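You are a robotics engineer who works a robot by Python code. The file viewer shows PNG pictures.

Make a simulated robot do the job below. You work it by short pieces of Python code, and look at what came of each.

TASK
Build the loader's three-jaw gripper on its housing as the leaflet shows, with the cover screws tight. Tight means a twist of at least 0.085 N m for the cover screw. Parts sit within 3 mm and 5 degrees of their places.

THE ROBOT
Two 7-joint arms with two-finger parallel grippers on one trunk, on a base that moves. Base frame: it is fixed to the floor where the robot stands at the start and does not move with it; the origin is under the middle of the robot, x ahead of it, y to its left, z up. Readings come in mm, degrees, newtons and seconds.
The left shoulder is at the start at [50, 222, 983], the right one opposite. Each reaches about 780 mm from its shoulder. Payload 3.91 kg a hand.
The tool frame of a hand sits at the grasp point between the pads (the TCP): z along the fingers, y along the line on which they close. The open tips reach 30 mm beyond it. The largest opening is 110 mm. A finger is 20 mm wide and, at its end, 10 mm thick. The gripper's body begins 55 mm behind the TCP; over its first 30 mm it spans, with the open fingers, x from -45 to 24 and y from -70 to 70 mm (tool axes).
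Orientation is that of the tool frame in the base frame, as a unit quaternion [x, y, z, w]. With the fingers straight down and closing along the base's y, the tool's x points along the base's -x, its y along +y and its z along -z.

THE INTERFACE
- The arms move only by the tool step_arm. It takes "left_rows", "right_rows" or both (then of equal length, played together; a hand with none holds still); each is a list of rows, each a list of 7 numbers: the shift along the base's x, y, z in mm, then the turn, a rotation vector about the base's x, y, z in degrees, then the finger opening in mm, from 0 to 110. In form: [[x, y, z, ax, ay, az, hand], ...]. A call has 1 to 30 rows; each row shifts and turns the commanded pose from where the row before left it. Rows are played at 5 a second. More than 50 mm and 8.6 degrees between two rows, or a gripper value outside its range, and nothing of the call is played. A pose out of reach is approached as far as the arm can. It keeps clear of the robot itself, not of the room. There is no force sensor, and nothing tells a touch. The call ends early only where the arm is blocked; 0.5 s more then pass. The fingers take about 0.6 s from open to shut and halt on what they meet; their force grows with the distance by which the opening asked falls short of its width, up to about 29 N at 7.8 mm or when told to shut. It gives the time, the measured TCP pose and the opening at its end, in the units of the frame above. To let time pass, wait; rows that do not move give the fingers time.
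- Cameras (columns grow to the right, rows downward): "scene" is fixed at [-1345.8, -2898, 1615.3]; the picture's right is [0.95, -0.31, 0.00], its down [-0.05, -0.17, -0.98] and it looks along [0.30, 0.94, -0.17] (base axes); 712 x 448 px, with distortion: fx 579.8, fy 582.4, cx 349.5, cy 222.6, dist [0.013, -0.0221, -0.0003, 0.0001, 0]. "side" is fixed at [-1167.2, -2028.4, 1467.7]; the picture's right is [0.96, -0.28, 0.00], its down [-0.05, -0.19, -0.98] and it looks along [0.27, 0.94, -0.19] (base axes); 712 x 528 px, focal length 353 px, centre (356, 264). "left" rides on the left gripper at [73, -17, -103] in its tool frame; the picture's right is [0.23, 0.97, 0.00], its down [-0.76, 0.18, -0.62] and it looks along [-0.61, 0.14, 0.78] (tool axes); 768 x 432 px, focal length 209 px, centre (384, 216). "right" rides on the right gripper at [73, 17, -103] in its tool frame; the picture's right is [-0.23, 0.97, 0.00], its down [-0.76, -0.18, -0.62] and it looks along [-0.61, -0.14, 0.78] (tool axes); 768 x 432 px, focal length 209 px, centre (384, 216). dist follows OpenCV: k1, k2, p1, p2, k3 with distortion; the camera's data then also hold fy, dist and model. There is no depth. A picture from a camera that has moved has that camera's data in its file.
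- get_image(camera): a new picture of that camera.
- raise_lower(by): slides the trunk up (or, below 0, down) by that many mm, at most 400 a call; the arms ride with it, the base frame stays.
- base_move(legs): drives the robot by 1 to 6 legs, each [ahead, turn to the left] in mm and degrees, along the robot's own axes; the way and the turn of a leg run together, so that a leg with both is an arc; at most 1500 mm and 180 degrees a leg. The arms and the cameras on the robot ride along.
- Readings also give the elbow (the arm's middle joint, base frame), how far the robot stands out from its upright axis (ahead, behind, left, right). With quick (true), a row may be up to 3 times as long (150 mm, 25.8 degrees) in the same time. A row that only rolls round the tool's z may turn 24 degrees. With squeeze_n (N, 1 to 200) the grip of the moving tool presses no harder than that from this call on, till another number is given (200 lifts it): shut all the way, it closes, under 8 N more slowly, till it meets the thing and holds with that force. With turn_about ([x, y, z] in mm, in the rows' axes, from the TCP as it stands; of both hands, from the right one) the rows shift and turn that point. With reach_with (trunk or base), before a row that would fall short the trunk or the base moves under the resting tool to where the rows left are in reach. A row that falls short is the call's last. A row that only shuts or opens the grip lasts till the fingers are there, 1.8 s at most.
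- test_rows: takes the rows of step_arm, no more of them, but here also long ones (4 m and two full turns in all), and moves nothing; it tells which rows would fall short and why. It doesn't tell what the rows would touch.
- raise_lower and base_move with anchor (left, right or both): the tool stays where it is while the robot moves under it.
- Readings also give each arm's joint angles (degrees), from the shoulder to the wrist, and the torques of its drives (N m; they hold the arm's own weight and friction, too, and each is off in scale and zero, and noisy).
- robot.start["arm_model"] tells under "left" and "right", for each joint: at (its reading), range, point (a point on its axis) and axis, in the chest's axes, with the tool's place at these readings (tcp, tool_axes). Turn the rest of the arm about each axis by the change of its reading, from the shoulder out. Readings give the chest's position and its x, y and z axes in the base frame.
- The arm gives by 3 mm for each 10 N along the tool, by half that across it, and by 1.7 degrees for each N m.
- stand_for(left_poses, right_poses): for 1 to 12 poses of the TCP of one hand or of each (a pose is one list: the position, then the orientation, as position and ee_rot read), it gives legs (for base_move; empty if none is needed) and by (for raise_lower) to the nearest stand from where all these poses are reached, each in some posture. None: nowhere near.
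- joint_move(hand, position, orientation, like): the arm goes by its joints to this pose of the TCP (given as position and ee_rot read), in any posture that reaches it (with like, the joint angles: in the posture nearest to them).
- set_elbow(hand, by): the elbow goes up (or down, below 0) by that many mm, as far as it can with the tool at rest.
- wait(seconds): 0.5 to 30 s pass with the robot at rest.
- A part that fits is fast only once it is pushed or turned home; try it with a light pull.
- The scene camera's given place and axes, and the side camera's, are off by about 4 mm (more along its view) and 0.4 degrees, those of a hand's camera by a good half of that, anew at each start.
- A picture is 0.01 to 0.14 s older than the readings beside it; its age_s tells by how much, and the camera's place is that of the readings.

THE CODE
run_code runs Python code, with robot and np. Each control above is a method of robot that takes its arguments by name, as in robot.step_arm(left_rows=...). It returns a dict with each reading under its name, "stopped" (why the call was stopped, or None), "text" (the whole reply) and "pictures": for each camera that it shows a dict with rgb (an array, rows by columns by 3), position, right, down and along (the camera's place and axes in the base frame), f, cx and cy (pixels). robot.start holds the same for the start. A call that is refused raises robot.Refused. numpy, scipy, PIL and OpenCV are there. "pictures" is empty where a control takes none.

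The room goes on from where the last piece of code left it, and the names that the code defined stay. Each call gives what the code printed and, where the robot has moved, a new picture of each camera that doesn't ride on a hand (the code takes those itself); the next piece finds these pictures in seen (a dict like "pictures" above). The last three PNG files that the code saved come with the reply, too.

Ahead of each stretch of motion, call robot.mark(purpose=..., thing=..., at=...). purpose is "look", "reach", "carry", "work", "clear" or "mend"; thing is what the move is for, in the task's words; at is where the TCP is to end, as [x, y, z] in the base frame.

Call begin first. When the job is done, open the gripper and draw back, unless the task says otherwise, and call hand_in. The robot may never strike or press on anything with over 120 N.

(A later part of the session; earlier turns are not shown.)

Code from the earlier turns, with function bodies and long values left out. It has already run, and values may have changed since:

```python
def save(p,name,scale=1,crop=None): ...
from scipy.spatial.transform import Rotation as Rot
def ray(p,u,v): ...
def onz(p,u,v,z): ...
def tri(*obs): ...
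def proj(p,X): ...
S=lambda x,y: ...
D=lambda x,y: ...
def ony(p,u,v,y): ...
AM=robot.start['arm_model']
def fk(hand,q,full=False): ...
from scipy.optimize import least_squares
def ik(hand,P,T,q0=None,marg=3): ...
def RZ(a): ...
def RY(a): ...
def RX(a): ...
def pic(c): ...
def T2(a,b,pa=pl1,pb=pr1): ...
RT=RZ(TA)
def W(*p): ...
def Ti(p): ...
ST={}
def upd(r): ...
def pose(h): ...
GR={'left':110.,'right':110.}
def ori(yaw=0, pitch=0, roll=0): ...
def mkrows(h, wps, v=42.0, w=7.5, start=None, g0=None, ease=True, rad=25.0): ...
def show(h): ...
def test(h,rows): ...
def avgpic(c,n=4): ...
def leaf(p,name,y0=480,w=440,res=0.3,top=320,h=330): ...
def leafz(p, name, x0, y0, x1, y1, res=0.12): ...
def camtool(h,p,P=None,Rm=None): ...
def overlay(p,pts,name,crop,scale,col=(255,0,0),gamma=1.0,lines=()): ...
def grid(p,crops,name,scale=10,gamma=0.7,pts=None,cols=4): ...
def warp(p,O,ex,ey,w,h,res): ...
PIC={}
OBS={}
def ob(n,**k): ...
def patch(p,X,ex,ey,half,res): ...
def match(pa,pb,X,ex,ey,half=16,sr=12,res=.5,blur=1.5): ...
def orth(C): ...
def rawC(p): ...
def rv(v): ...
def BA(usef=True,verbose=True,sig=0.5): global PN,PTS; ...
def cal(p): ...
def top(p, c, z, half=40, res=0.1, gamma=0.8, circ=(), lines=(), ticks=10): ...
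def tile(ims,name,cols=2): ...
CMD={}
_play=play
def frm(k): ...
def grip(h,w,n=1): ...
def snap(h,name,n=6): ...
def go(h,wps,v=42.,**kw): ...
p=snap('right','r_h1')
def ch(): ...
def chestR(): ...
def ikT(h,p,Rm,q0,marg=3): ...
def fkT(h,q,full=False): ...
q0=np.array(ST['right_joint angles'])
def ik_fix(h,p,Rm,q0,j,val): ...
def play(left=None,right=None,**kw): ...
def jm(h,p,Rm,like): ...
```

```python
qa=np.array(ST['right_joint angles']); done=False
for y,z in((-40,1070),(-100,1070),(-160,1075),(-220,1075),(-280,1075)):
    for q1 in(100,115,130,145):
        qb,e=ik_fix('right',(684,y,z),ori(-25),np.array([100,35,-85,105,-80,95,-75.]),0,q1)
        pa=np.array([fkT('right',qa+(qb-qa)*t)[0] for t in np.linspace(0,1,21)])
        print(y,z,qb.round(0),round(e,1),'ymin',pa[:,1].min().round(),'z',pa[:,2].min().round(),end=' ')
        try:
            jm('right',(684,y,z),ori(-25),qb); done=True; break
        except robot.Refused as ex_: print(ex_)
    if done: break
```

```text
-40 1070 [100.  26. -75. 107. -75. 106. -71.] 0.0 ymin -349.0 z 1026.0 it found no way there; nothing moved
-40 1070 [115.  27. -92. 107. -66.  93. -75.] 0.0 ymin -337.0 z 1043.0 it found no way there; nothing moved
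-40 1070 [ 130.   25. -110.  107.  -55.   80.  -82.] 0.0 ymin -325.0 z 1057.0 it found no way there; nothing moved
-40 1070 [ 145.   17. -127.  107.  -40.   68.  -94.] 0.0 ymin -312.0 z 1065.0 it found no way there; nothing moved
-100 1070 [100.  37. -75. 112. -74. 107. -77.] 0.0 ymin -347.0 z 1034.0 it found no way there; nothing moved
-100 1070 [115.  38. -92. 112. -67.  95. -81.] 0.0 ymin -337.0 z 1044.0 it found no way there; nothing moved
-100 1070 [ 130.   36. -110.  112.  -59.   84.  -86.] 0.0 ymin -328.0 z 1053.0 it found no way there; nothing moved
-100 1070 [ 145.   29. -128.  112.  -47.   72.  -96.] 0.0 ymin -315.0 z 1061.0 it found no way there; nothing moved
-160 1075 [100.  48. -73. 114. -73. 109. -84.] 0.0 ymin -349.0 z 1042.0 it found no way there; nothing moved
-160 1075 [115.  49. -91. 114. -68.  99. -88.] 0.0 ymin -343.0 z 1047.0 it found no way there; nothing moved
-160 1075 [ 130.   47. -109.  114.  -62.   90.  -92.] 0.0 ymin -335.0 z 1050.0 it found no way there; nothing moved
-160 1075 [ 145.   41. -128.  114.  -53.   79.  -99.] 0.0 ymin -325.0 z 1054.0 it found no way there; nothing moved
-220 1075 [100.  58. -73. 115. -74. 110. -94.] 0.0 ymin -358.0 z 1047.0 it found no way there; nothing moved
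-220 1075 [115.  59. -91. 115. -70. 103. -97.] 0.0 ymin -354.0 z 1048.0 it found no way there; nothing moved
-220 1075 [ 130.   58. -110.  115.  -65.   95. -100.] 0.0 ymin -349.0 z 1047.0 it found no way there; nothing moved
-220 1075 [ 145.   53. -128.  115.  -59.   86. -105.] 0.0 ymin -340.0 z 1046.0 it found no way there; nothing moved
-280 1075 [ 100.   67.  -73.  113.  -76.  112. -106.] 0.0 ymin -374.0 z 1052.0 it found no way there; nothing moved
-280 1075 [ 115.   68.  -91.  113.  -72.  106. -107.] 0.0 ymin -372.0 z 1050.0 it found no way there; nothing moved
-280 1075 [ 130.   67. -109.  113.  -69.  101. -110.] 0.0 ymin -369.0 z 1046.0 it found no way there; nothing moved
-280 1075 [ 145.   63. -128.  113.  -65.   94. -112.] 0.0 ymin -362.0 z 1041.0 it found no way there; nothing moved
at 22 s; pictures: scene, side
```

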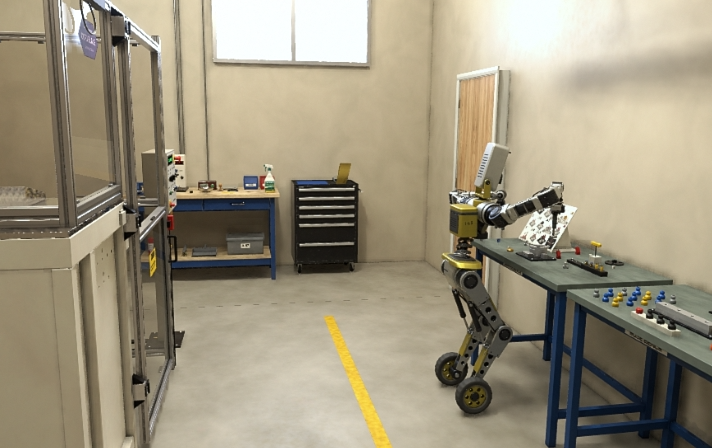

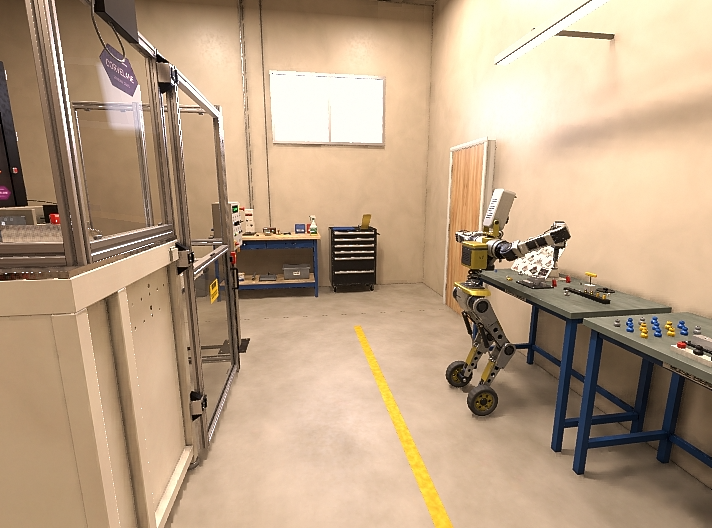

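```python
def swing(qa,qb,h='right'):
    F=[fkT(h,qa+(qb-qa)*t) for t in np.linspace(0,1,13)]
    pa=np.array([f[0] for f in F]); a,b=pa[0],pa[-1]
    s=np.clip((pa-a)@(b-a)/max((b-a)@(b-a),1),0,1); dev=np.linalg.norm(pa-a-s[:,None]*(b-a),axis=1).max()
    tl=max(np.degrees(np.arccos(min(1,-f[1][2,2]))) for f in F)
    return round(dev),round(min(a[2],b[2])-pa[:,2].min()),round(tl)
res_=[]
for x in(600,650,700):
  for y in(-280,-340,-400):
    for z in(1030,1070):
      for q1 in(50,70,90,110):
        qb,e=ik_fix('right',(x,y,z),ori(-25),np.array([q1,70,-40,110,-80,100,-110.]),0,q1)
        if e<.1 and qb[1]<86 and abs(qb[0]-q1)<3 and qb[5]<113: res_.append((swing(qa,qb),(x,y,z),qb))
res_.sort(key=lambda r:r[0][2])
for r_ in res_[:14]: print(r_[0],r_[1],r_[2].round(0))
```

```text
(80, 0, 6) (600, -280, 1030) [ 70.  80. -45. 134. -74. 110. -99.]
(85, 0, 6) (600, -280, 1030) [  90.   82.  -67.  134.  -73.  107. -100.]
(91, 1, 7) (600, -280, 1030) [ 110.   82.  -88.  134.  -72.  104. -101.]
(68, 0, 7) (650, -340, 1030) [  70.   81.  -48.  119.  -82.  111. -116.]
(72, 1, 7) (650, -340, 1030) [  90.   83.  -70.  119.  -80.  107. -117.]
(77, 3, 7) (650, -340, 1030) [ 110.   83.  -91.  119.  -79.  105. -117.]
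(80, 1, 7) (700, -400, 1030) [  70.   77.  -48.  102.  -90.  113. -131.]
(82, 4, 7) (700, -400, 1030) [  90.   79.  -72.  102.  -86.  108. -132.]
(95, 4, 8) (650, -280, 1030) [  90.   74.  -69.  124.  -78.  107. -103.]
(62, 12, 8) (650, -340, 1070) [ 110.   80.  -84.  116.  -75.  111. -116.]
(93, 6, 8) (700, -340, 1030) [  90.   74.  -71.  109.  -84.  108. -120.]
(74, 7, 9) (600, -280, 1070) [110.  79. -79. 130. -66. 110. -99.]
(84, 9, 9) (700, -400, 1030) [ 110.   80.  -95.  102.  -83.  104. -132.]
(71, 19, 10) (700, -400, 1070) [ 110.   77.  -88.   99.  -82.  111. -132.]
at 22 s; pictures: none, as the robot has not moved
```

```python
done=False
for p_ in((660,-160,1050),(650,-220,1050),(650,-280,1045),(650,-340,1045)):
    qb,e=ik_fix('right',p_,ori(-25),np.array([100,60,-75,115,-80,100,-100.]),0,100)
    print(p_,qb.round(0),round(e,1),swing(qa,qb),end=' ')
    try:
        jm('right',p_,ori(-25),qb); done=True; break
    except robot.Refused as ex_: print(ex_)
```

```text
(660, -160, 1050) [100.  51. -77. 122. -73. 104. -81.] 0.0 (145, 17, 21) it found no way there; nothing moved
(650, -220, 1050) [100.  64. -76. 125. -73. 106. -91.] 0.0 (129, 13, 15) it found no way there; nothing moved
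(650, -280, 1045) [ 100.   74.  -77.  123.  -75.  107. -104.] 0.0 (92, 8, 10) it found no way there; nothing moved
(650, -340, 1045) [ 100.   82.  -78.  118.  -78.  109. -117.] 0.0 (67, 4, 7) right T [ 650.8 -341.3 1044.9] yaw,pitch,roll [-25.2  -0.1  -0.1] w 11.3 q [  92.   82.  -69.  118.  -79.  110. -116.] t 27.6
None ['chest position: [315.8, -21.0, 1125.0]', 'chest axes: [[0.9914, -0.1309, -0.0001], [0.1309, 0.9914, 0.0001], [0.0001, -0.0001, 1.0]]']
at 28 s; pictures: scene, side
```

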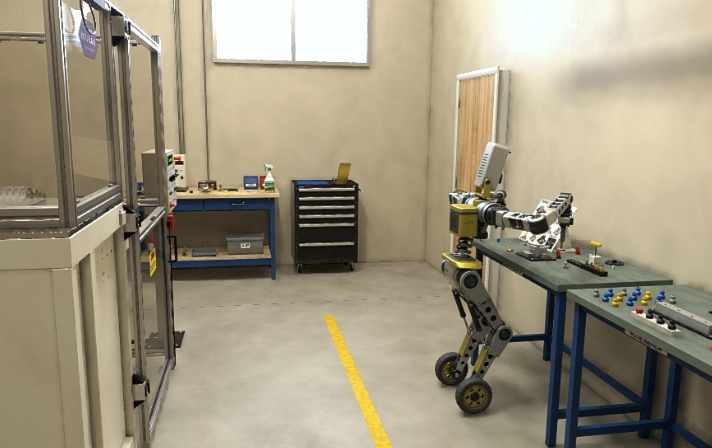

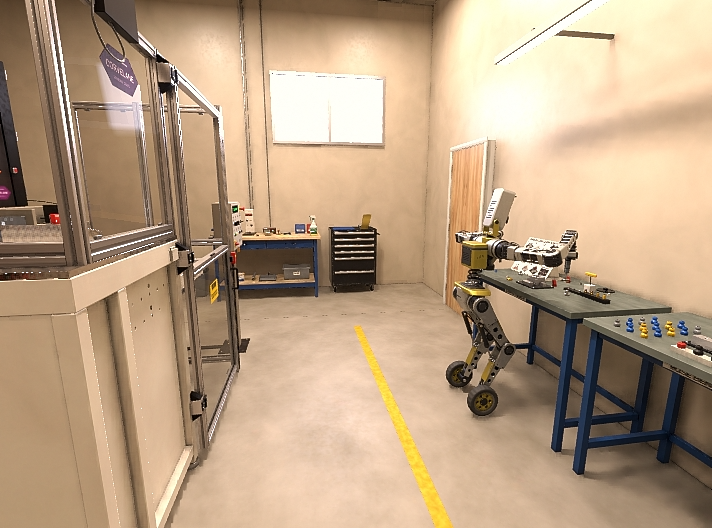

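```python
def rowsT(h,wps,v=42.,w=7.5): return mkrows(h,[(W(p),r_,g) for p,r_,g in wps],start=tuple(CMD[h]),v=v,w=w)
def check(h,rows):
    if len(rows)>30:
        # join rows in pairs for the test
        j=[]
        for i in range(0,len(rows),2):
            a=rows[i];b=rows[i+1] if i+1<len(rows) else [0]*6+[a[6]]
            j.append([*(np.array(a[:3])+b[:3]),*np.degrees(Rot.from_matrix(rv(b[3:6])@rv(a[3:6])).as_rotvec()),b[6]])
        rows=[[float(x) for x in r_] for r_ in j]
    t=robot.test_rows(**{h+'_rows':rows})['text']
    if 'every row is in reach' not in t: raise Exception(t)
def go(h,wps,v=42.,w=7.5,**kw):
    rows=rowsT(h,wps,v,w); check(h,rows); return play(**{h:rows},**kw)
def go2(lw,rw,v=42.,**kw):
    a=rowsT('left',lw,v);b=rowsT('right',rw,v); check('left',a);check('right',b); return play(left=a,right=b,**kw)
robot.mark(purpose='carry',thing='the piston',at=list(W(684.5,-39.4,1015)))
go('right',[((678,-100,1032),None,None),((684.5,-39.4,1015),ori(-25),None)])
p=snap('right','r_h2'); save(p,'r.png',4,(284,60,484,230))
tile([top('r_h2',(684,-40),925,60,.1)],'a.png')
```

```text
right T [ 685.5  -38.6 1015.7] yaw,pitch,roll [-25.3  -0.   -0.3] w 11.3 q [ 96.  27. -81. 110. -81. 100. -70.] t 29.7
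NOTE ["right joints allow a turn about the tool's z of: [280.0, -100.0]"]
   meas-cmd [1.  0.8 0.7] rot [-0.2  0.1 -0.3]
r_h2 cam-tcp [ 685.81  -38.25 1015.39] ypr [-25.33  -0.03  -0.25] minus cmd [1.3 1.1 0.4]
at 30 s; pictures: scene, side, r.png, a.png
```

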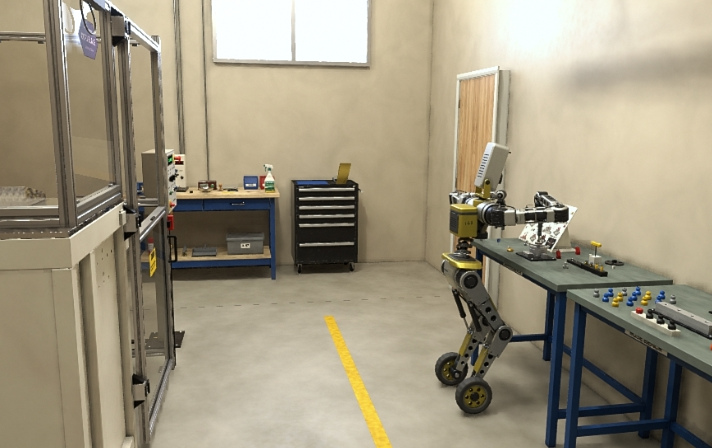

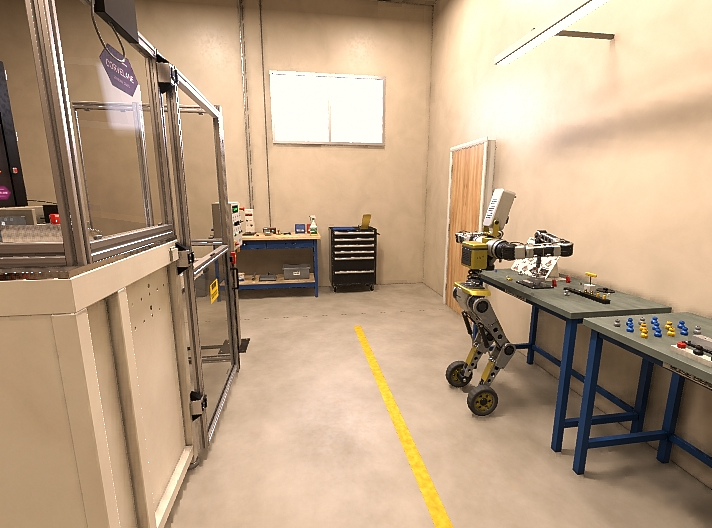

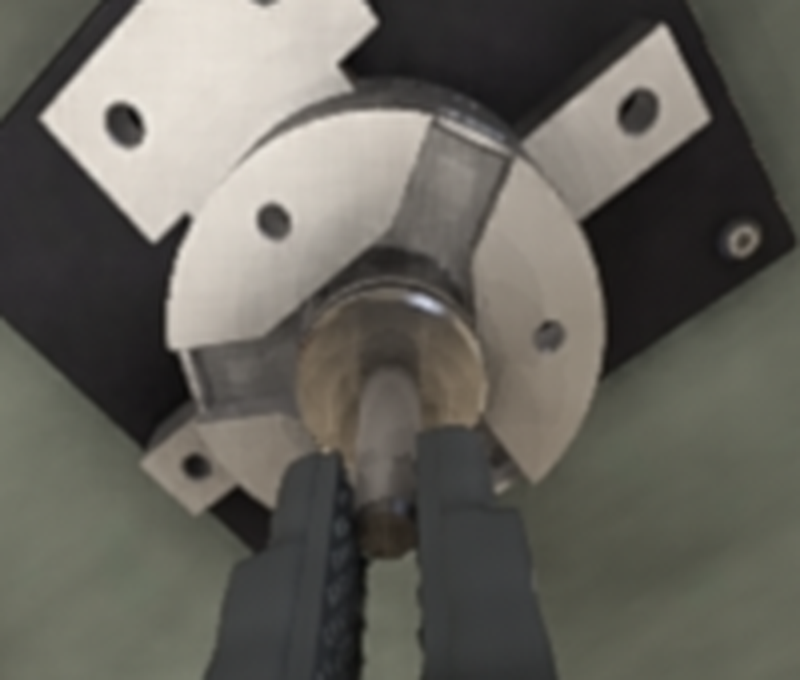

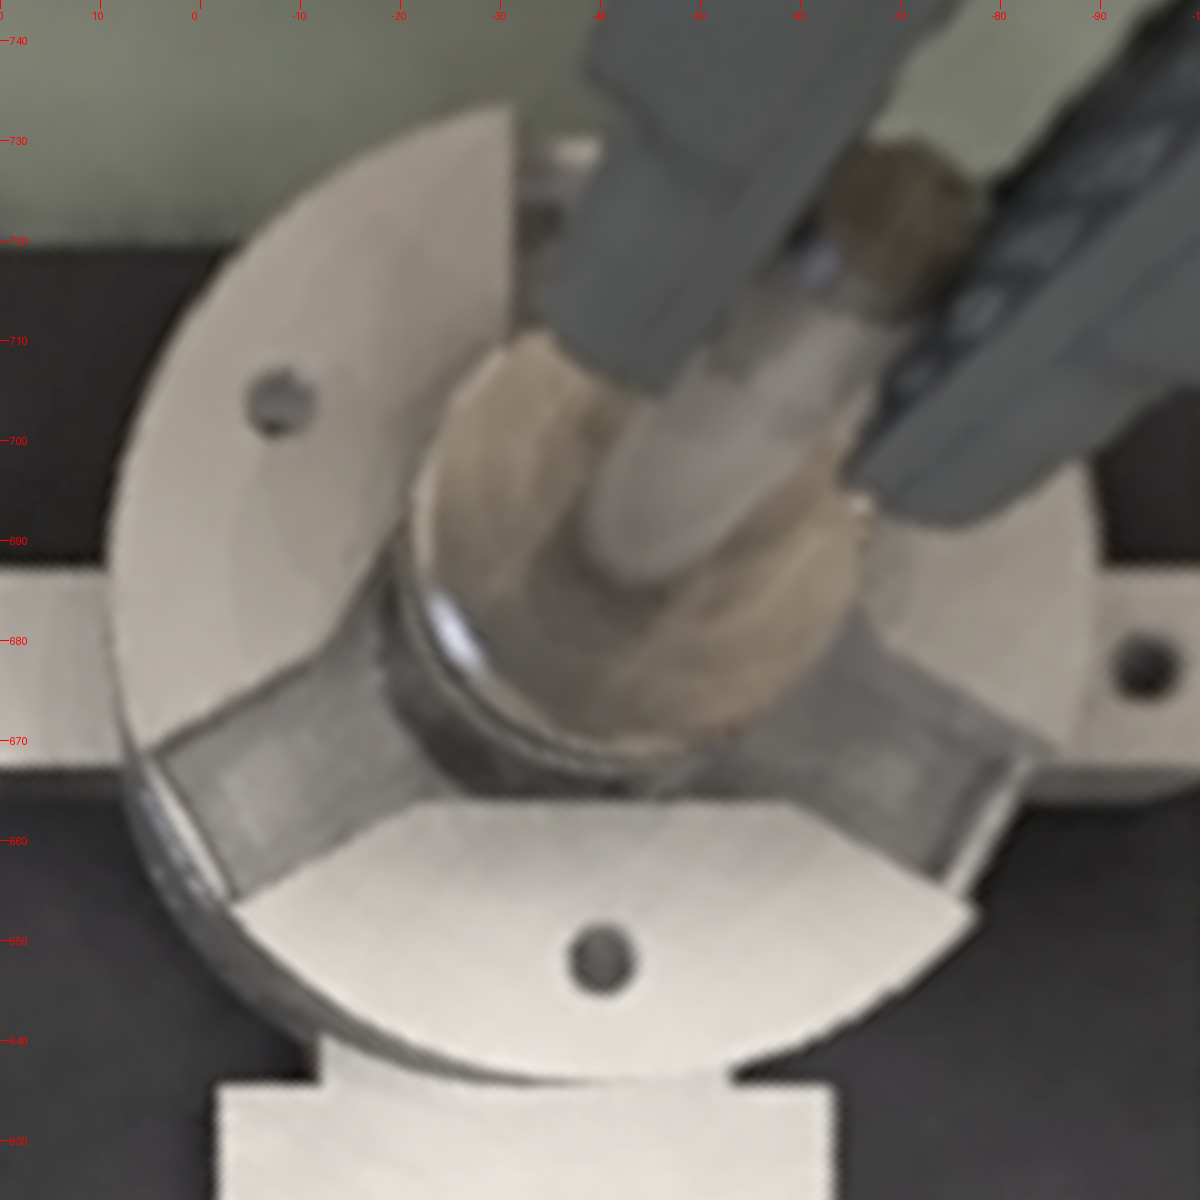

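```python
from scipy.ndimage import map_coordinates, gaussian_filter
def gray(p):
    if '_g' not in p: p['_g']=p['rgb'].astype(float).mean(2)
    return p['_g']
def samp(img,uv): return map_coordinates(img,[uv[...,1]-.5,uv[...,0]-.5],order=3,mode='nearest',prefilter=True)
def projT(p,X):
    X=np.asarray(X,float); return proj(p,X.reshape(-1,3)@RT.T).reshape(X.shape[:-1]+(2,))
def fitcirc(p,X,r0,pol=1,sr=2.0,arc=(0,360),img=None,fixr=False,it=3):
    # circle in the plane z=X[2]; pol=1: brighter outside; 0: either
    img=gray(p) if img is None else img
    c=np.array(X[:2],float);r=r0;z=X[2]
    a=np.radians(np.linspace(arc[0],arc[1],48,endpoint=False)); d=np.stack([np.cos(a),np.sin(a)],1)
    for k in range(it):
        s=np.linspace(-sr,sr,41)
        P=c+d[:,None,:]*(r+s)[None,:,None]
        uv=projT(p,np.concatenate([P,np.full(P.shape[:2]+(1,),z)],-1))
        u0,v0=np.maximum(np.floor(uv.reshape(-1,2).min(0)).astype(int)-6,0); u1,v1=np.ceil(uv.reshape(-1,2).max(0)).astype(int)+6
        sub=img[v0:v1,u0:u1]
        if sub.size==0: return None
        I=samp(sub,uv-[u0,v0]); G=np.gradient(I,s,axis=1); G=np.abs(G) if pol==0 else G*pol
        j=G.argmax(1); g=G.max(1); ok=(j>0)&(j<40)&(g>0.25*np.median(g))&(g>1)
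        if ok.sum()<12: return None
        E=(c+d*(r+s[j])[:,None])[ok]
        f=least_squares(lambda x:np.linalg.norm(E-x[:2],axis=1)-(r0 if fixr else x[2]),[*c,r],loss='cauchy',f_scale=.2)
        c=f.x[:2]; r=r0 if fixr else f.x[2]; sr=max(sr*.7,1.2)
    return np.array([*c,z]),r,float(np.mean(np.abs(f.fun)<.35)*ok.mean()),float(np.median(g))
HM={'hF':([647.8,-39.8,925],3.4),'hBL':([703.3,-7.7,925],3.4),'hBR':([703.3,-71.9,925],3.4),'fR':([614.4,-62,889],4),'fL':([614.4,-18,889],4),'sR':([684.5,-112,893],4),'sL':([684.5,32.5,893],4)}
for k in('pl1','pr1','r_h1','r_h2'):
    p=cal(k)
    for n,(X,r0) in HM.items():
        uv=projT(p,X)
        if not(8<uv[0]<760 and 8<uv[1]<260): continue
        f=fitcirc(p,X,r0)
        if f: print(k,n,f[0],round(f[1],2),round(f[2],2),round(f[3]))
        if f and f[2]>.6 and abs(f[1]-r0)<.8: OBS.setdefault(n,{})[k]=tuple(projT(p,f[0]))
ob('pFR',r_h1=(590,191.5)); ob('pBL',r_h1=(990.5,192.5)); OBS['pBL']['r_h2']=(284+741/4,60+240/4)
ob('s1',r_piston2=(1437,74)); ob('s2',r_piston2=(1279,165)); ob('s3',r_piston2=(1150,239))
ob('leafBR',r_h1=(1056,301)); ob('tFR',r_h1=(143,458),r_piston2=(106,63))
BA()
for n in PTS:
    if not n.startswith('leaf') or n[4]=='B': print(n,Ti(PTS[n]))
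```

```text
pl1 hF [647.6  -39.49 925.  ] 3.21 1.0 60
pl1 hBL [703.03  -7.45 925.  ] 3.2 0.9 49
pl1 hBR [702.96 -71.98 925.  ] 2.91 0.81 57
pl1 fL [614.21 -17.75 889.  ] 4.09 0.94 66
pl1 sR [ 684.52 -111.77  893.  ] 3.77 0.85 64
pl1 sL [684.78  32.24 893.  ] 3.61 0.92 55
pr1 hF [647.42 -39.63 925.  ] 2.82 0.69 37
pr1 hBL [702.38  -7.97 925.  ] 2.45 1.0 31
pr1 hBR [702.47 -71.76 925.  ] 2.71 1.0 33
pr1 fR [614.27 -61.84 889.  ] 3.98 0.94 42
pr1 fL [614.32 -17.67 889.  ] 4.03 0.88 38
pr1 sR [ 683.96 -111.64  893.  ] 3.43 0.73 39
pr1 sL [684.52  32.96 893.  ] 4.3 0.77 27
r_h1 hF [647.96 -39.21 925.  ] 3.59 1.0 86
r_h1 hBL [703.08  -7.32 925.  ] 3.15 0.88 51
r_h1 hBR [704.39 -70.53 925.  ] 3.71 0.46 9
r_h1 fR [615.1  -61.34 889.  ] 4.52 1.0 112
r_h1 fL [615.15 -17.29 889.  ] 4.59 1.0 113
r_h1 sR [ 684.71 -110.93  893.  ] 3.95 0.87 45
r_h1 sL [684.96  32.49 893.  ] 4.55 0.96 72
r_h2 hF [647.96 -40.2  925.  ] 3.48 1.0 96
r_h2 hBL [703.53  -8.1  925.  ] 3.55 0.88 36
r_h2 hBR [702.93 -69.35 925.  ] 2.22 0.44 16
r_h2 fR [614.84 -62.26 889.  ] 4.48 0.98 101
r_h2 fL [614.89 -18.2  889.  ] 4.53 0.98 115
r_h2 sR [ 685.21 -112.03  893.  ] 4.06 0.92 33
r_h2 sL [685.03  32.12 893.  ] 4.48 0.92 73
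left [ 0.68 -1.27 -0.96 -0.03  0.    0.13  0.11  0.03  0.31 -0.14] cam in tool [  74.82  -16.67 -102.64]
right [ 0.92 -1.09  7.33 -0.12  0.07 -0.06  0.19  0.4   0.11 -1.07] cam in tool [ 69.37  17.45 -96.48]
sd [0.55 0.82 0.96 0.12 0.08 0.06 0.51 0.52 0.61 0.66 0.65 0.77 1.07 0.11 0.08 0.06 0.53 0.62 0.55 0.63]
g [  9.54  29.19   0.53  23.19 -63.82  25.02  45.57]
l_spring 6 rms 0.07 [ 0.65  0.26 -0.23  0.01 -0.02  0.02]
la 17 rms 0.15 [ 0.09  0.15 -0.11 -0.    0.01 -0.02]
lb 11 rms 0.17 [-0.63 -0.58  0.06 -0.04  0.02 -0.05]
pl 5 rms 0.27 [ 0.19  0.22  0.2   0.1  -0.05  0.03]
pl1 30 rms 0.17 [-0.5  -0.02  0.05 -0.01  0.05 -0.02]
pr 6 rms 0.43 [ 0.05  0.12  0.13 -0.03 -0.    0.05]
pr1 33 rms 0.25 [ 0.1  -0.42  0.17 -0.06 -0.06  0.02]
r_h1 10 rms 0.2 [-0.21 -0.23  0.29 -0.02  0.02 -0.02]
r_h2 7 rms 0.11 [-0.09  0.31 -0.21  0.03  0.01 -0.01]
r_piston 5 rms 0.15 [ 0.18 -0.29 -0.53 -0.03 -0.    0.03]
r_piston2 4 rms 0.08 [ 0.05  0.26  0.05  0.05 -0.02 -0.02]
finger res [ 0.3 -0.1  0.  -0.2  0.5 -0.5 -0.3  0.2 -0.2 -0.3  0.1 -0.   0.2  0.2 -0.  -0.   0.1  0.7 -0.2  0.  -0.2  0.2 -0.1  0.2  0.  -0.3  0.2  0.  -0.2
  0.1  0.1 -0.1 -0.1 -0.1  0.1  0.   0.  -0.  -0.1 -0.   0.1  0.  -0.1  0. ]
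tFL [496.22 508.58 856.76]
tFR [ 494.76 -586.27  858.11]
s1 [ 804.13 -195.38  883.13]
s2 [ 804.27 -239.8   882.62]
s3 [ 804.3  -284.81  882.46]
rod [ 667.46 -368.3   924.89]
pFL [605.6   41.96 871.77]
pFR [ 605.36 -121.98  871.18]
pBL [733.67  42.33 871.5 ]
pBR [ 733.56 -123.08  870.42]
hF [647.7  -39.65 924.82]
hBR [703.04 -71.88 924.71]
fR [614.49 -62.05 888.16]
fL [614.67 -17.72 888.94]
sR [ 684.66 -111.71  892.52]
brass [595.88 133.38 869.66]
leafBR [820.26  56.07 865.66]
leafBL [819.06 478.96 863.66]
spring [639.45 392.02 875.75]
hBL [703.24  -7.66 924.45]
sL [684.83  32.39 892.65]
at 30 s; pictures: none, as the robot has not moved
```

```python
HC=np.array([684.7,-39.7]); HZ=924.6
def hp(r,a,z): return np.array([HC[0]+r*np.cos(np.radians(a)),HC[1]+r*np.sin(np.radians(a)),z])
HM={'hF':(hp(37,180,HZ),3.45),'hBL':(hp(37,60,HZ),3.45),'hBR':(hp(37,-60,HZ),3.45),
'fR':(np.array([614.7,-61.8,888.6]),4.5),'fL':(np.array([614.7,-17.6,888.6]),4.5),'sR':(np.array([684.7,-111.7,892.6]),4.4),'sL':(np.array([684.7,32.3,892.6]),4.4)}
def loc(name,use=None,quiet=False):
    PN.pop(name,None); p=cal(name); ob_=[]
    for n,(X,r0) in HM.items():
        if use and n not in use: continue
        uv=projT(p,X)
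        if not(12<uv[0]<756 and 12<uv[1]<300): continue
        f=fitcirc(p,X,r0,sr=2.2)
        if f and f[2]>.75 and abs(f[1]-r0)<.6 and f[3]>20 and np.linalg.norm(f[0]-X)<3: ob_.append((n,X,projT(p,f[0])))
    if not ob_: print('loc: no holes'); return p
    def res(x):
        PN[name]=x; q=cal(name)
        return np.r_[np.ravel([(projT(q,X)-uv)/.15 for n,X,uv in ob_]),x/[.7,.7,.5,.06,.06,.08]]
    s=least_squares(res,np.zeros(6),loss='soft_l1'); PN[name]=s.x; q=cal(name)
    if not quiet: print('loc',name,[o[0] for o in ob_],'shift',Ti(s.x[:3]),'res px',np.round(np.abs(s.fun[:-6]).max()*.15,2),'TCP',Ti(q['Pt']),'minus cmd',Ti(q['Pt']-PIC[name]['cmd'][0]))
    return q
q=loc('r_h2')
zt=q['Pt'][2]-(939.6-868)
f=fitcirc(q,(685,-39,zt),19.8,pol=0,arc=(100,300)); print(f)
def rel(h,d,g=None,rot=(0,0,0),n=1,**kw):
    g=GR[h] if g is None else g
    return play(**{h:[[*(W(d)/n),*(W(rot)/n),float(g)]]*n},**kw)
robot.mark(purpose='carry',thing='the piston',at=list(W(684.7,-39.7,965)))
rel('right',(0.0,-1.0,-6))
snap('right','r_h3'); q=loc('r_h3'); zt=q['Pt'][2]-(939.6-868)
f=fitcirc(q,(685,-39.5,zt),19.8,pol=0,arc=(100,300)); print(f)
tile([top(q,HC,zt,35,.08,circ=[(*HC,zt,20)])],'a.png')
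```

```text
loc r_h2 ['hF', 'hBL', 'fR', 'fL', 'sR', 'sL'] shift [-0.1   0.44 -0.67] res px 0.2 TCP [ 685.61  -37.86 1014.78] minus cmd [ 1.11  1.54 -0.22]
(array([684.63, -38.08, 943.18]), np.float64(20.17242277002327), 0.6875000000000001, 22.039580004466472)
right T [ 685.7  -40.  1010.1] yaw,pitch,roll [-25.2  -0.2  -0.2] w 11.3 q [ 95.  27. -81. 110. -82.  99. -70.] t 30.3
NOTE ["right joints allow a turn about the tool's z of: [280.0, -100.0]"]
   meas-cmd [1.2 0.4 1.1] rot [-0.1  0.2 -0.2]
r_h3 cam-tcp [ 685.26  -39.19 1009.18] ypr [-25.29  -0.1   -0.29] minus cmd [0.8 1.2 0.2]
loc r_h3 ['hF', 'hBL', 'fR', 'fL', 'sR', 'sL'] shift [ 0.47 -0.05 -0.27] res px 0.35 TCP [ 685.76  -39.2  1008.91] minus cmd [ 1.26  1.2  -0.09]
(array([684.47, -39.24, 937.31]), np.float64(19.941916027161742), 0.5625, 25.3101274620322)
at 30 s; pictures: scene, side, a.png
```

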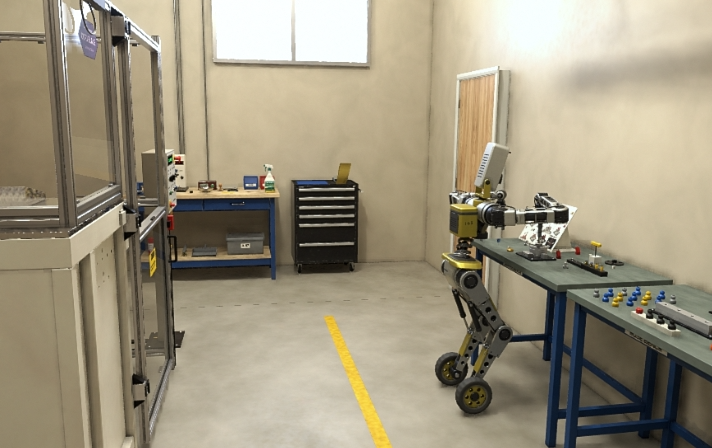

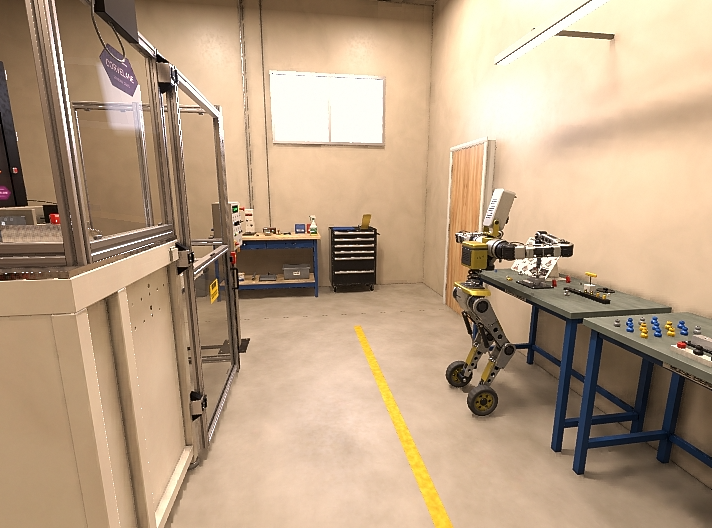

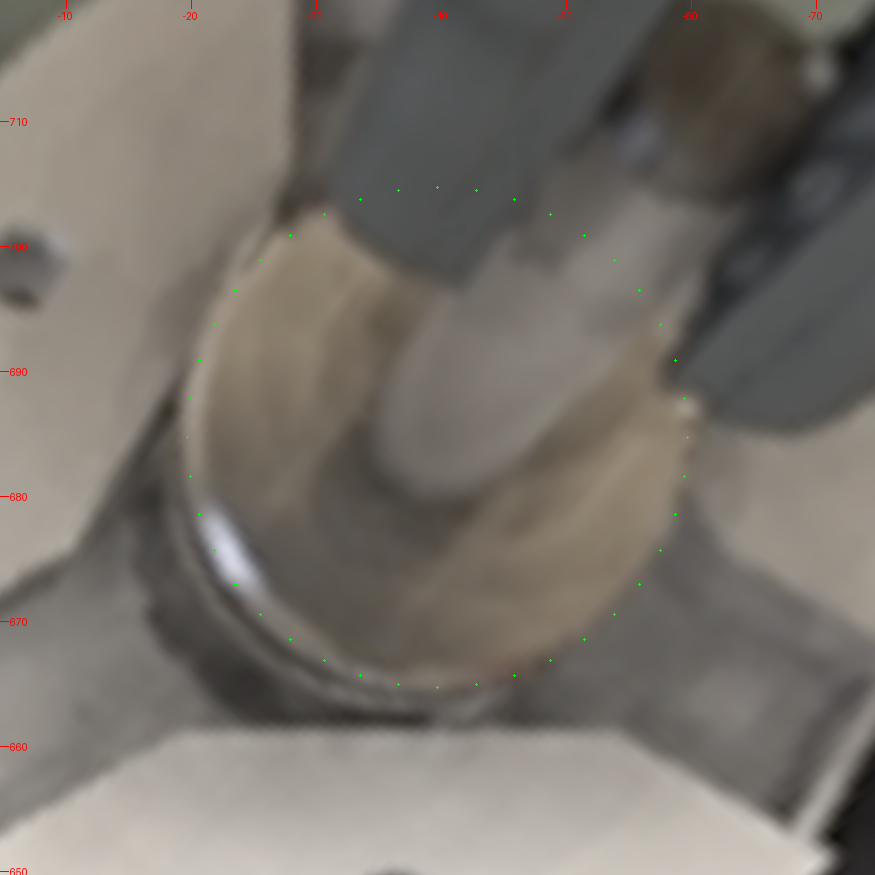

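```python
rel('right',(0.1,-0.4,-20),n=4)
snap('right','r_h4'); q=loc('r_h4')
if q['Pt'][2]-CMD['right'][0][2]<1.2:
    rel('right',(0,0,-20),n=4)
    snap('right','r_h4'); q=loc('r_h4')
save(q,'r.png',4,(284,60,484,260))
```

```text
right T [685.9 -40.  989.4] yaw,pitch,roll [-25.2  -0.1  -0.1] w 11.3 q [ 93.  28. -82. 112. -84.  98. -70.] t 31.4
NOTE ["right joints allow a turn about the tool's z of: [240.0, -100.0]"]
   meas-cmd [1.3 0.8 0.4] rot [-0.1  0.1 -0.2]
r_h4 cam-tcp [684.76 -41.   989.97] ypr [-25.23  -0.08  -0.2 ] minus cmd [ 0.2 -0.2  1. ]
loc r_h4 ['hF', 'fR', 'fL', 'sR', 'sL'] shift [ 0.87  1.16 -1.12] res px 0.4 TCP [685.66 -39.87 988.89] minus cmd [ 1.06  0.93 -0.11]
right T [685.2 -41.  969.5] yaw,pitch,roll [-25.2  -0.   -0.3] w 11.3 q [ 91.  28. -84. 112. -87.  96. -70.] t 32.4
NOTE ["right joints allow a turn about the tool's z of: [240.0, -100.0]"]
   meas-cmd [ 0.6 -0.2  0.5] rot [-0.2  0.1 -0.2]
r_h4 cam-tcp [685.3  -41.17 969.15] ypr [-25.26  -0.05  -0.31] minus cmd [ 0.7 -0.4  0.2]
loc r_h4 ['hF', 'fR', 'fL', 'sL'] shift [ 0.6   1.3  -0.86] res px 0.15 TCP [685.93 -39.8  968.27] minus cmd [ 1.33  1.   -0.73]
at 32 s; pictures: scene, side, r.png
```

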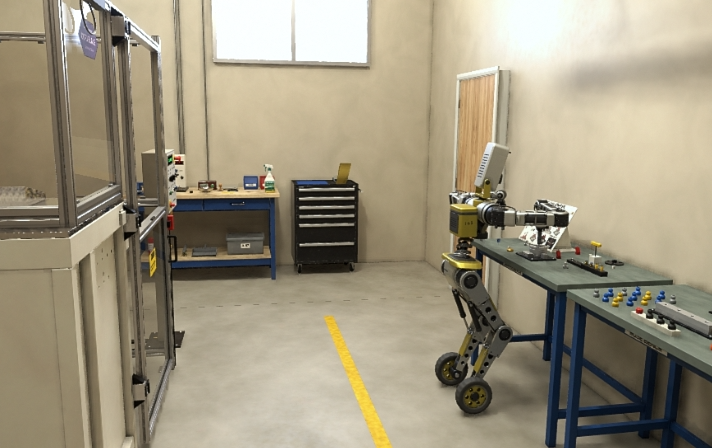

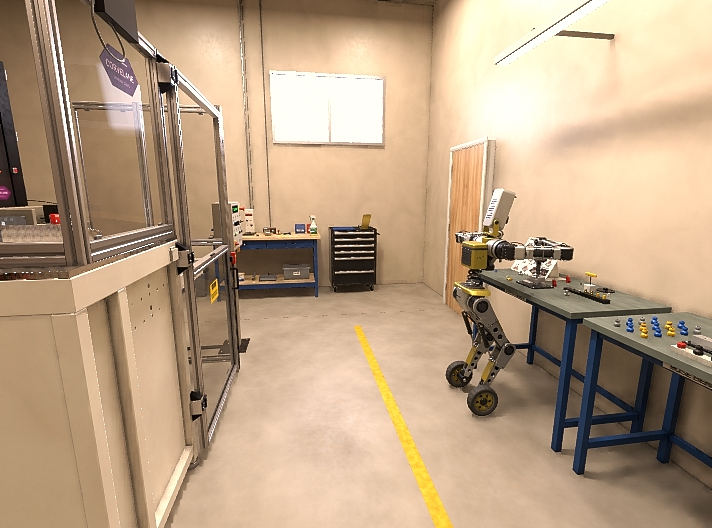

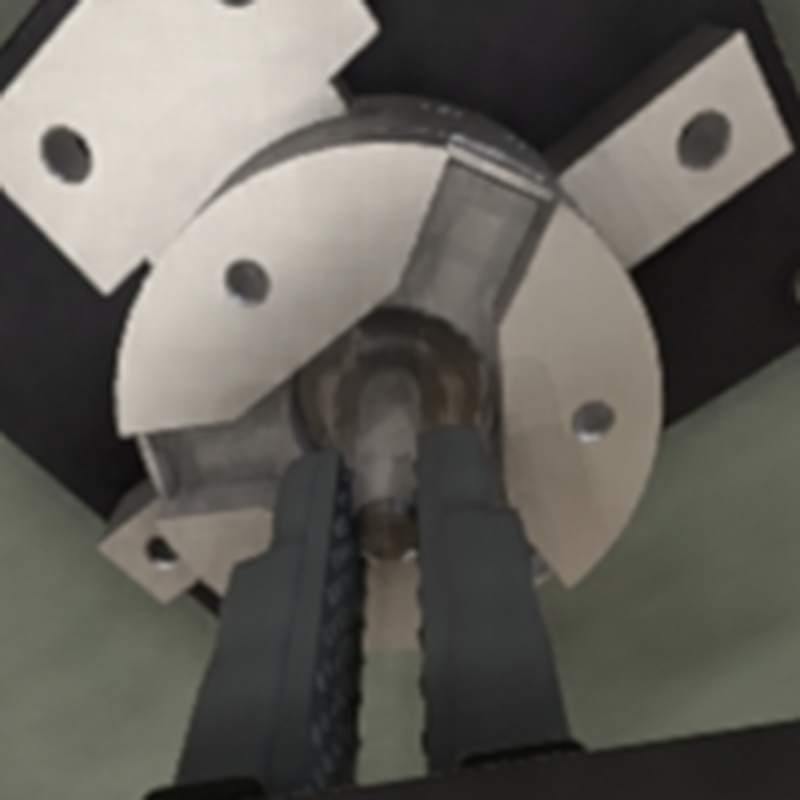

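```python
robot.mark(purpose='work',thing='the piston',at=list(W(684.7,-39.7,965)))
rel('right',(0,0,-4),n=2)
snap('right','r_h5'); q=loc('r_h5')
save(q,'r.png',4,(284,60,484,260))
```

```text
right T [684.6 -40.7 964.6] yaw,pitch,roll [-25.2  -0.1  -0.1] w 11.3 q [ 90.  28. -84. 112. -87.  95. -70.] t 33.2
NOTE ["right joints allow a turn about the tool's z of: [240.0, -100.0]"]
   meas-cmd [-0.   0.1 -0.4] rot [-0.1  0.1 -0.2]
r_h5 cam-tcp [684.77 -40.24 964.85] ypr [-25.22  -0.09  -0.17] minus cmd [ 0.2  0.6 -0.1]
loc r_h5 ['fR', 'fL', 'sL'] shift [ 0.84  0.54 -0.93] res px 0.16 TCP [685.63 -39.69 963.92] minus cmd [ 1.03  1.11 -1.08]
at 33 s; pictures: scene, side, r.png
```

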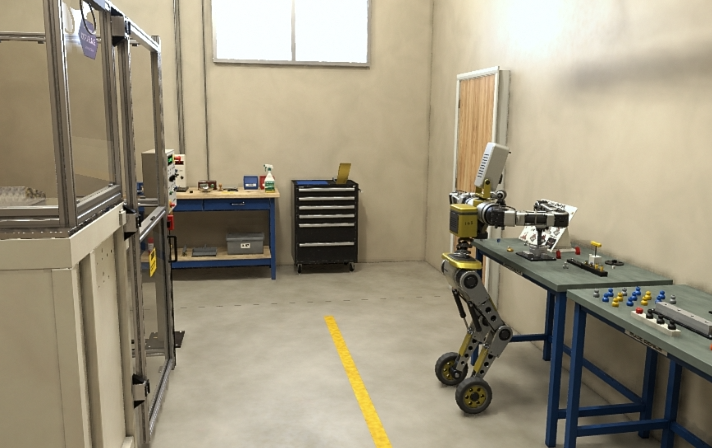

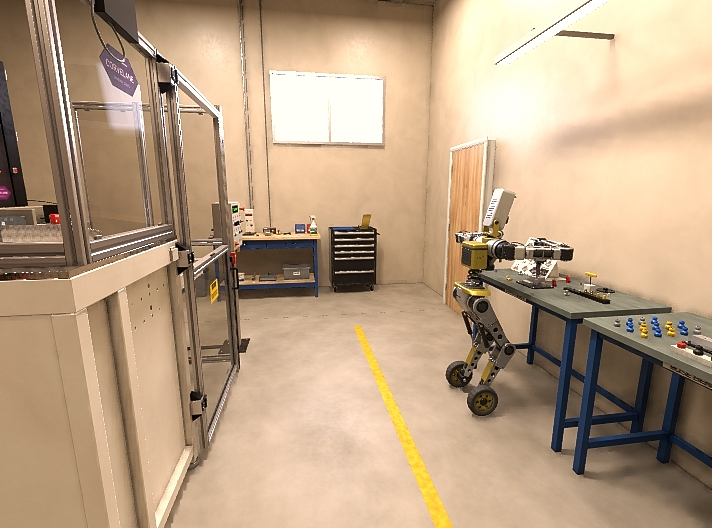

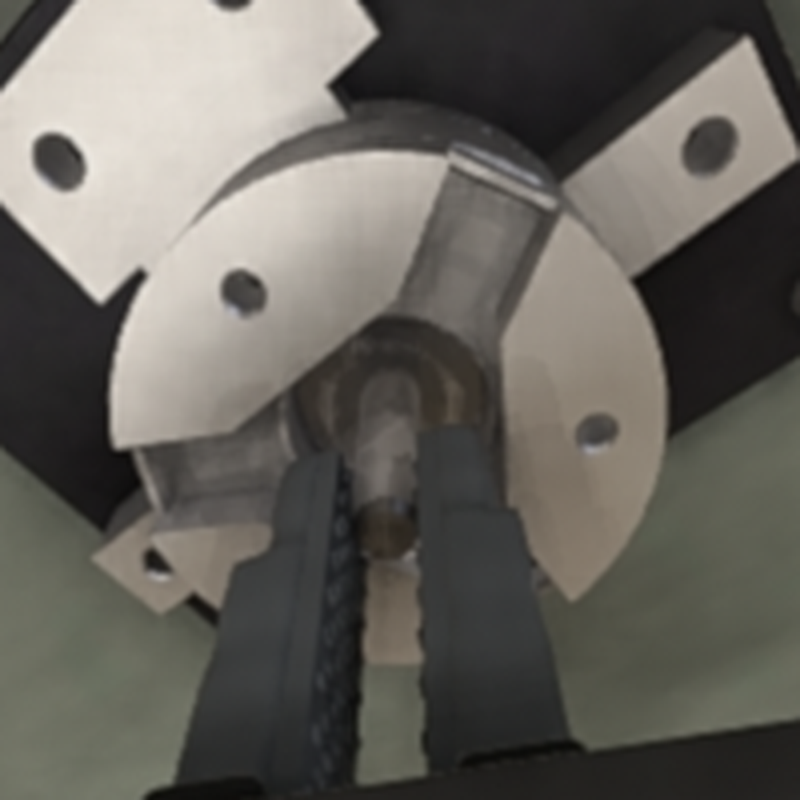

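```python
rel('right',(0,0,-6),n=2)
snap('right','r_h6'); q=loc('r_h6')
save(q,'r.png',4,(284,60,484,260))
```

```text
right T [686.9 -41.3 962.2] yaw,pitch,roll [-25.2  -0.1  -0.1] w 11.3 q [ 90.  28. -85. 112. -88.  95. -70.] t 33.8
NOTE ["right joints allow a turn about the tool's z of: [240.0, -100.0]"]
   meas-cmd [ 2.3 -0.5  3.2] rot [-0.1  0.1 -0.2]
r_h6 cam-tcp [684.7  -40.29 961.83] ypr [-25.26   0.06  -0.15] minus cmd [0.1 0.5 2.8]
loc r_h6 ['hF', 'fR', 'fL', 'sL'] shift [ 0.83  0.43 -0.61] res px 0.31 TCP [685.49 -39.93 961.23] minus cmd [0.89 0.87 2.23]
at 34 s; pictures: scene, side, r.png
```

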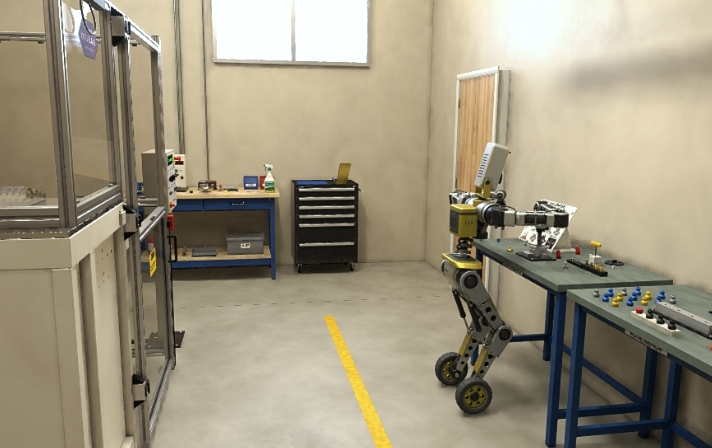

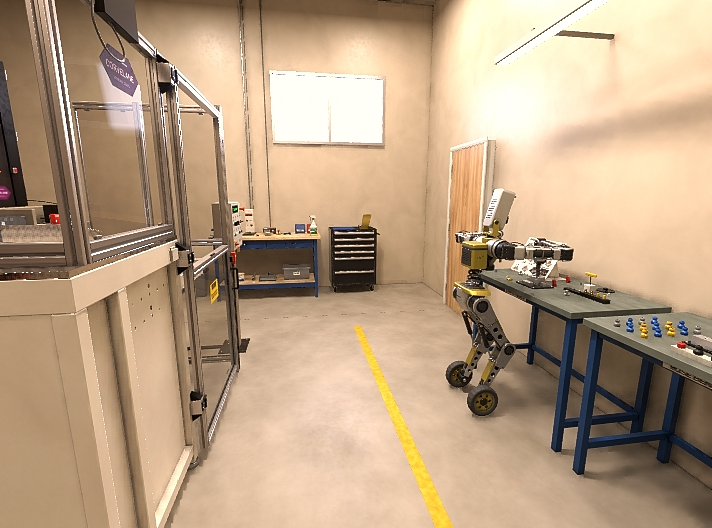

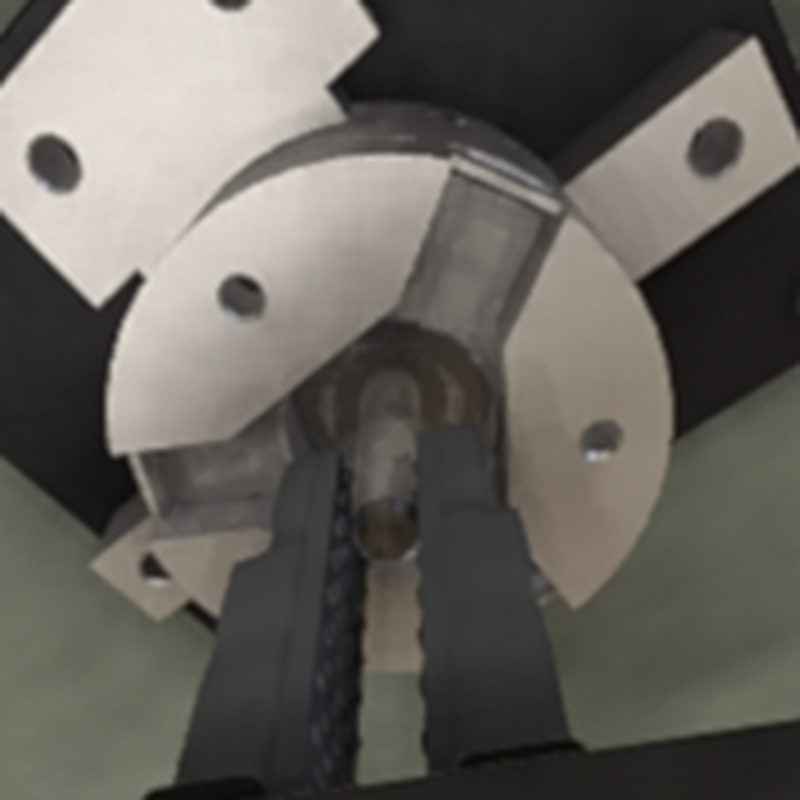

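```python
def play(left=None,right=None,**kw):
    r=_play(left=left,right=right,**kw)
    extra=[l for l in r['text'].split('\n') if not any(l.startswith(k) for k in('t:','left_','right_','trunk travel','robot x','stands out','chest')) and 'allow a turn' not in l]
    if extra: print('NOTE',extra)
    for h,rows in(('left',left),('right',right)):
        if rows:
            for w_ in rows:
                CMD[h][0]=CMD[h][0]+np.array(w_[:3]); CMD[h][1]=rv(w_[3:6])@CMD[h][1]
            print('   meas-cmd',Ti(pose(h)[0]-CMD[h][0]).round(1),'rot',Ti(np.degrees(Rot.from_matrix(pose(h)[1]@CMD[h][1].T).as_rotvec())).round(1))
            if r['stopped'] or 'short' in r['text']: CMD[h]=list(pose(h)); print('   CMD reset')
    return r
# fold the steady offset into the commanded pose
CMD['right'][0]=CMD['right'][0]+W(1.1,1.0,-0.4)
def cT(h): return Ti(CMD[h][0])
robot.mark(purpose='clear',thing='the piston',at=list(W(684.7,-39.7,1000)))
rel('right',(0,0,2),g=30)
c=cT('right')
robot.mark(purpose='reach',thing='the spring (left hand) and a jaw (right hand)',at=list(W(641,393,897)))
go2([((641.0,393.2,930),ori(20),40),((641.0,393.2,897),None,34)],[((c[0],c[1],1000),None,34),((690,-110,1005),None,None),((704,-299,965),ori(-22),34)])
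snap('left','l_sg'); snap('right','r_jA')
tile([top('l_sg',(641,393),875.5,30),top('r_jA',(704,-299),868,30),top('r_jA',(704,-299),890,30)],'a.png',3)
```

```text
right T [685.6 -41.2 959.7] yaw,pitch,roll [-25.1  -0.    0. ] w 30.3 q [ 90.  28. -85. 112. -88.  95. -70.] t 34.4
   meas-cmd [-0.1 -1.4 -0.9] rot [ 0.   0.  -0.1]
left T [641.3 391.7 897.8] yaw,pitch,roll [19.8 -0.1 -0.2] w 34.1 q [  64.   88.  -71.  123.  -94.   84. -126.] t 36.8
right T [ 702.7 -301.6  966.3] yaw,pitch,roll [-22.   -0.1   0.2] w 34.1 q [  88.   72.  -81.  114.  -88.   96. -116.] t 36.8
   meas-cmd [ 0.3 -1.5  0.8] rot [-0.2  0.1 -0.2]
   meas-cmd [-1.3 -2.6  1.3] rot [ 0.2 -0.  -0. ]
l_sg cam-tcp [640.15 394.34 898.86] ypr [19.96 -0.25 -0.14] minus cmd [-0.8  1.1  1.9]
r_jA cam-tcp [ 703.   -299.74  965.1 ] ypr [-22.27  -0.05   0.17] minus cmd [-1.  -0.7  0.1]
at 37 s; pictures: scene, side, a.png
```

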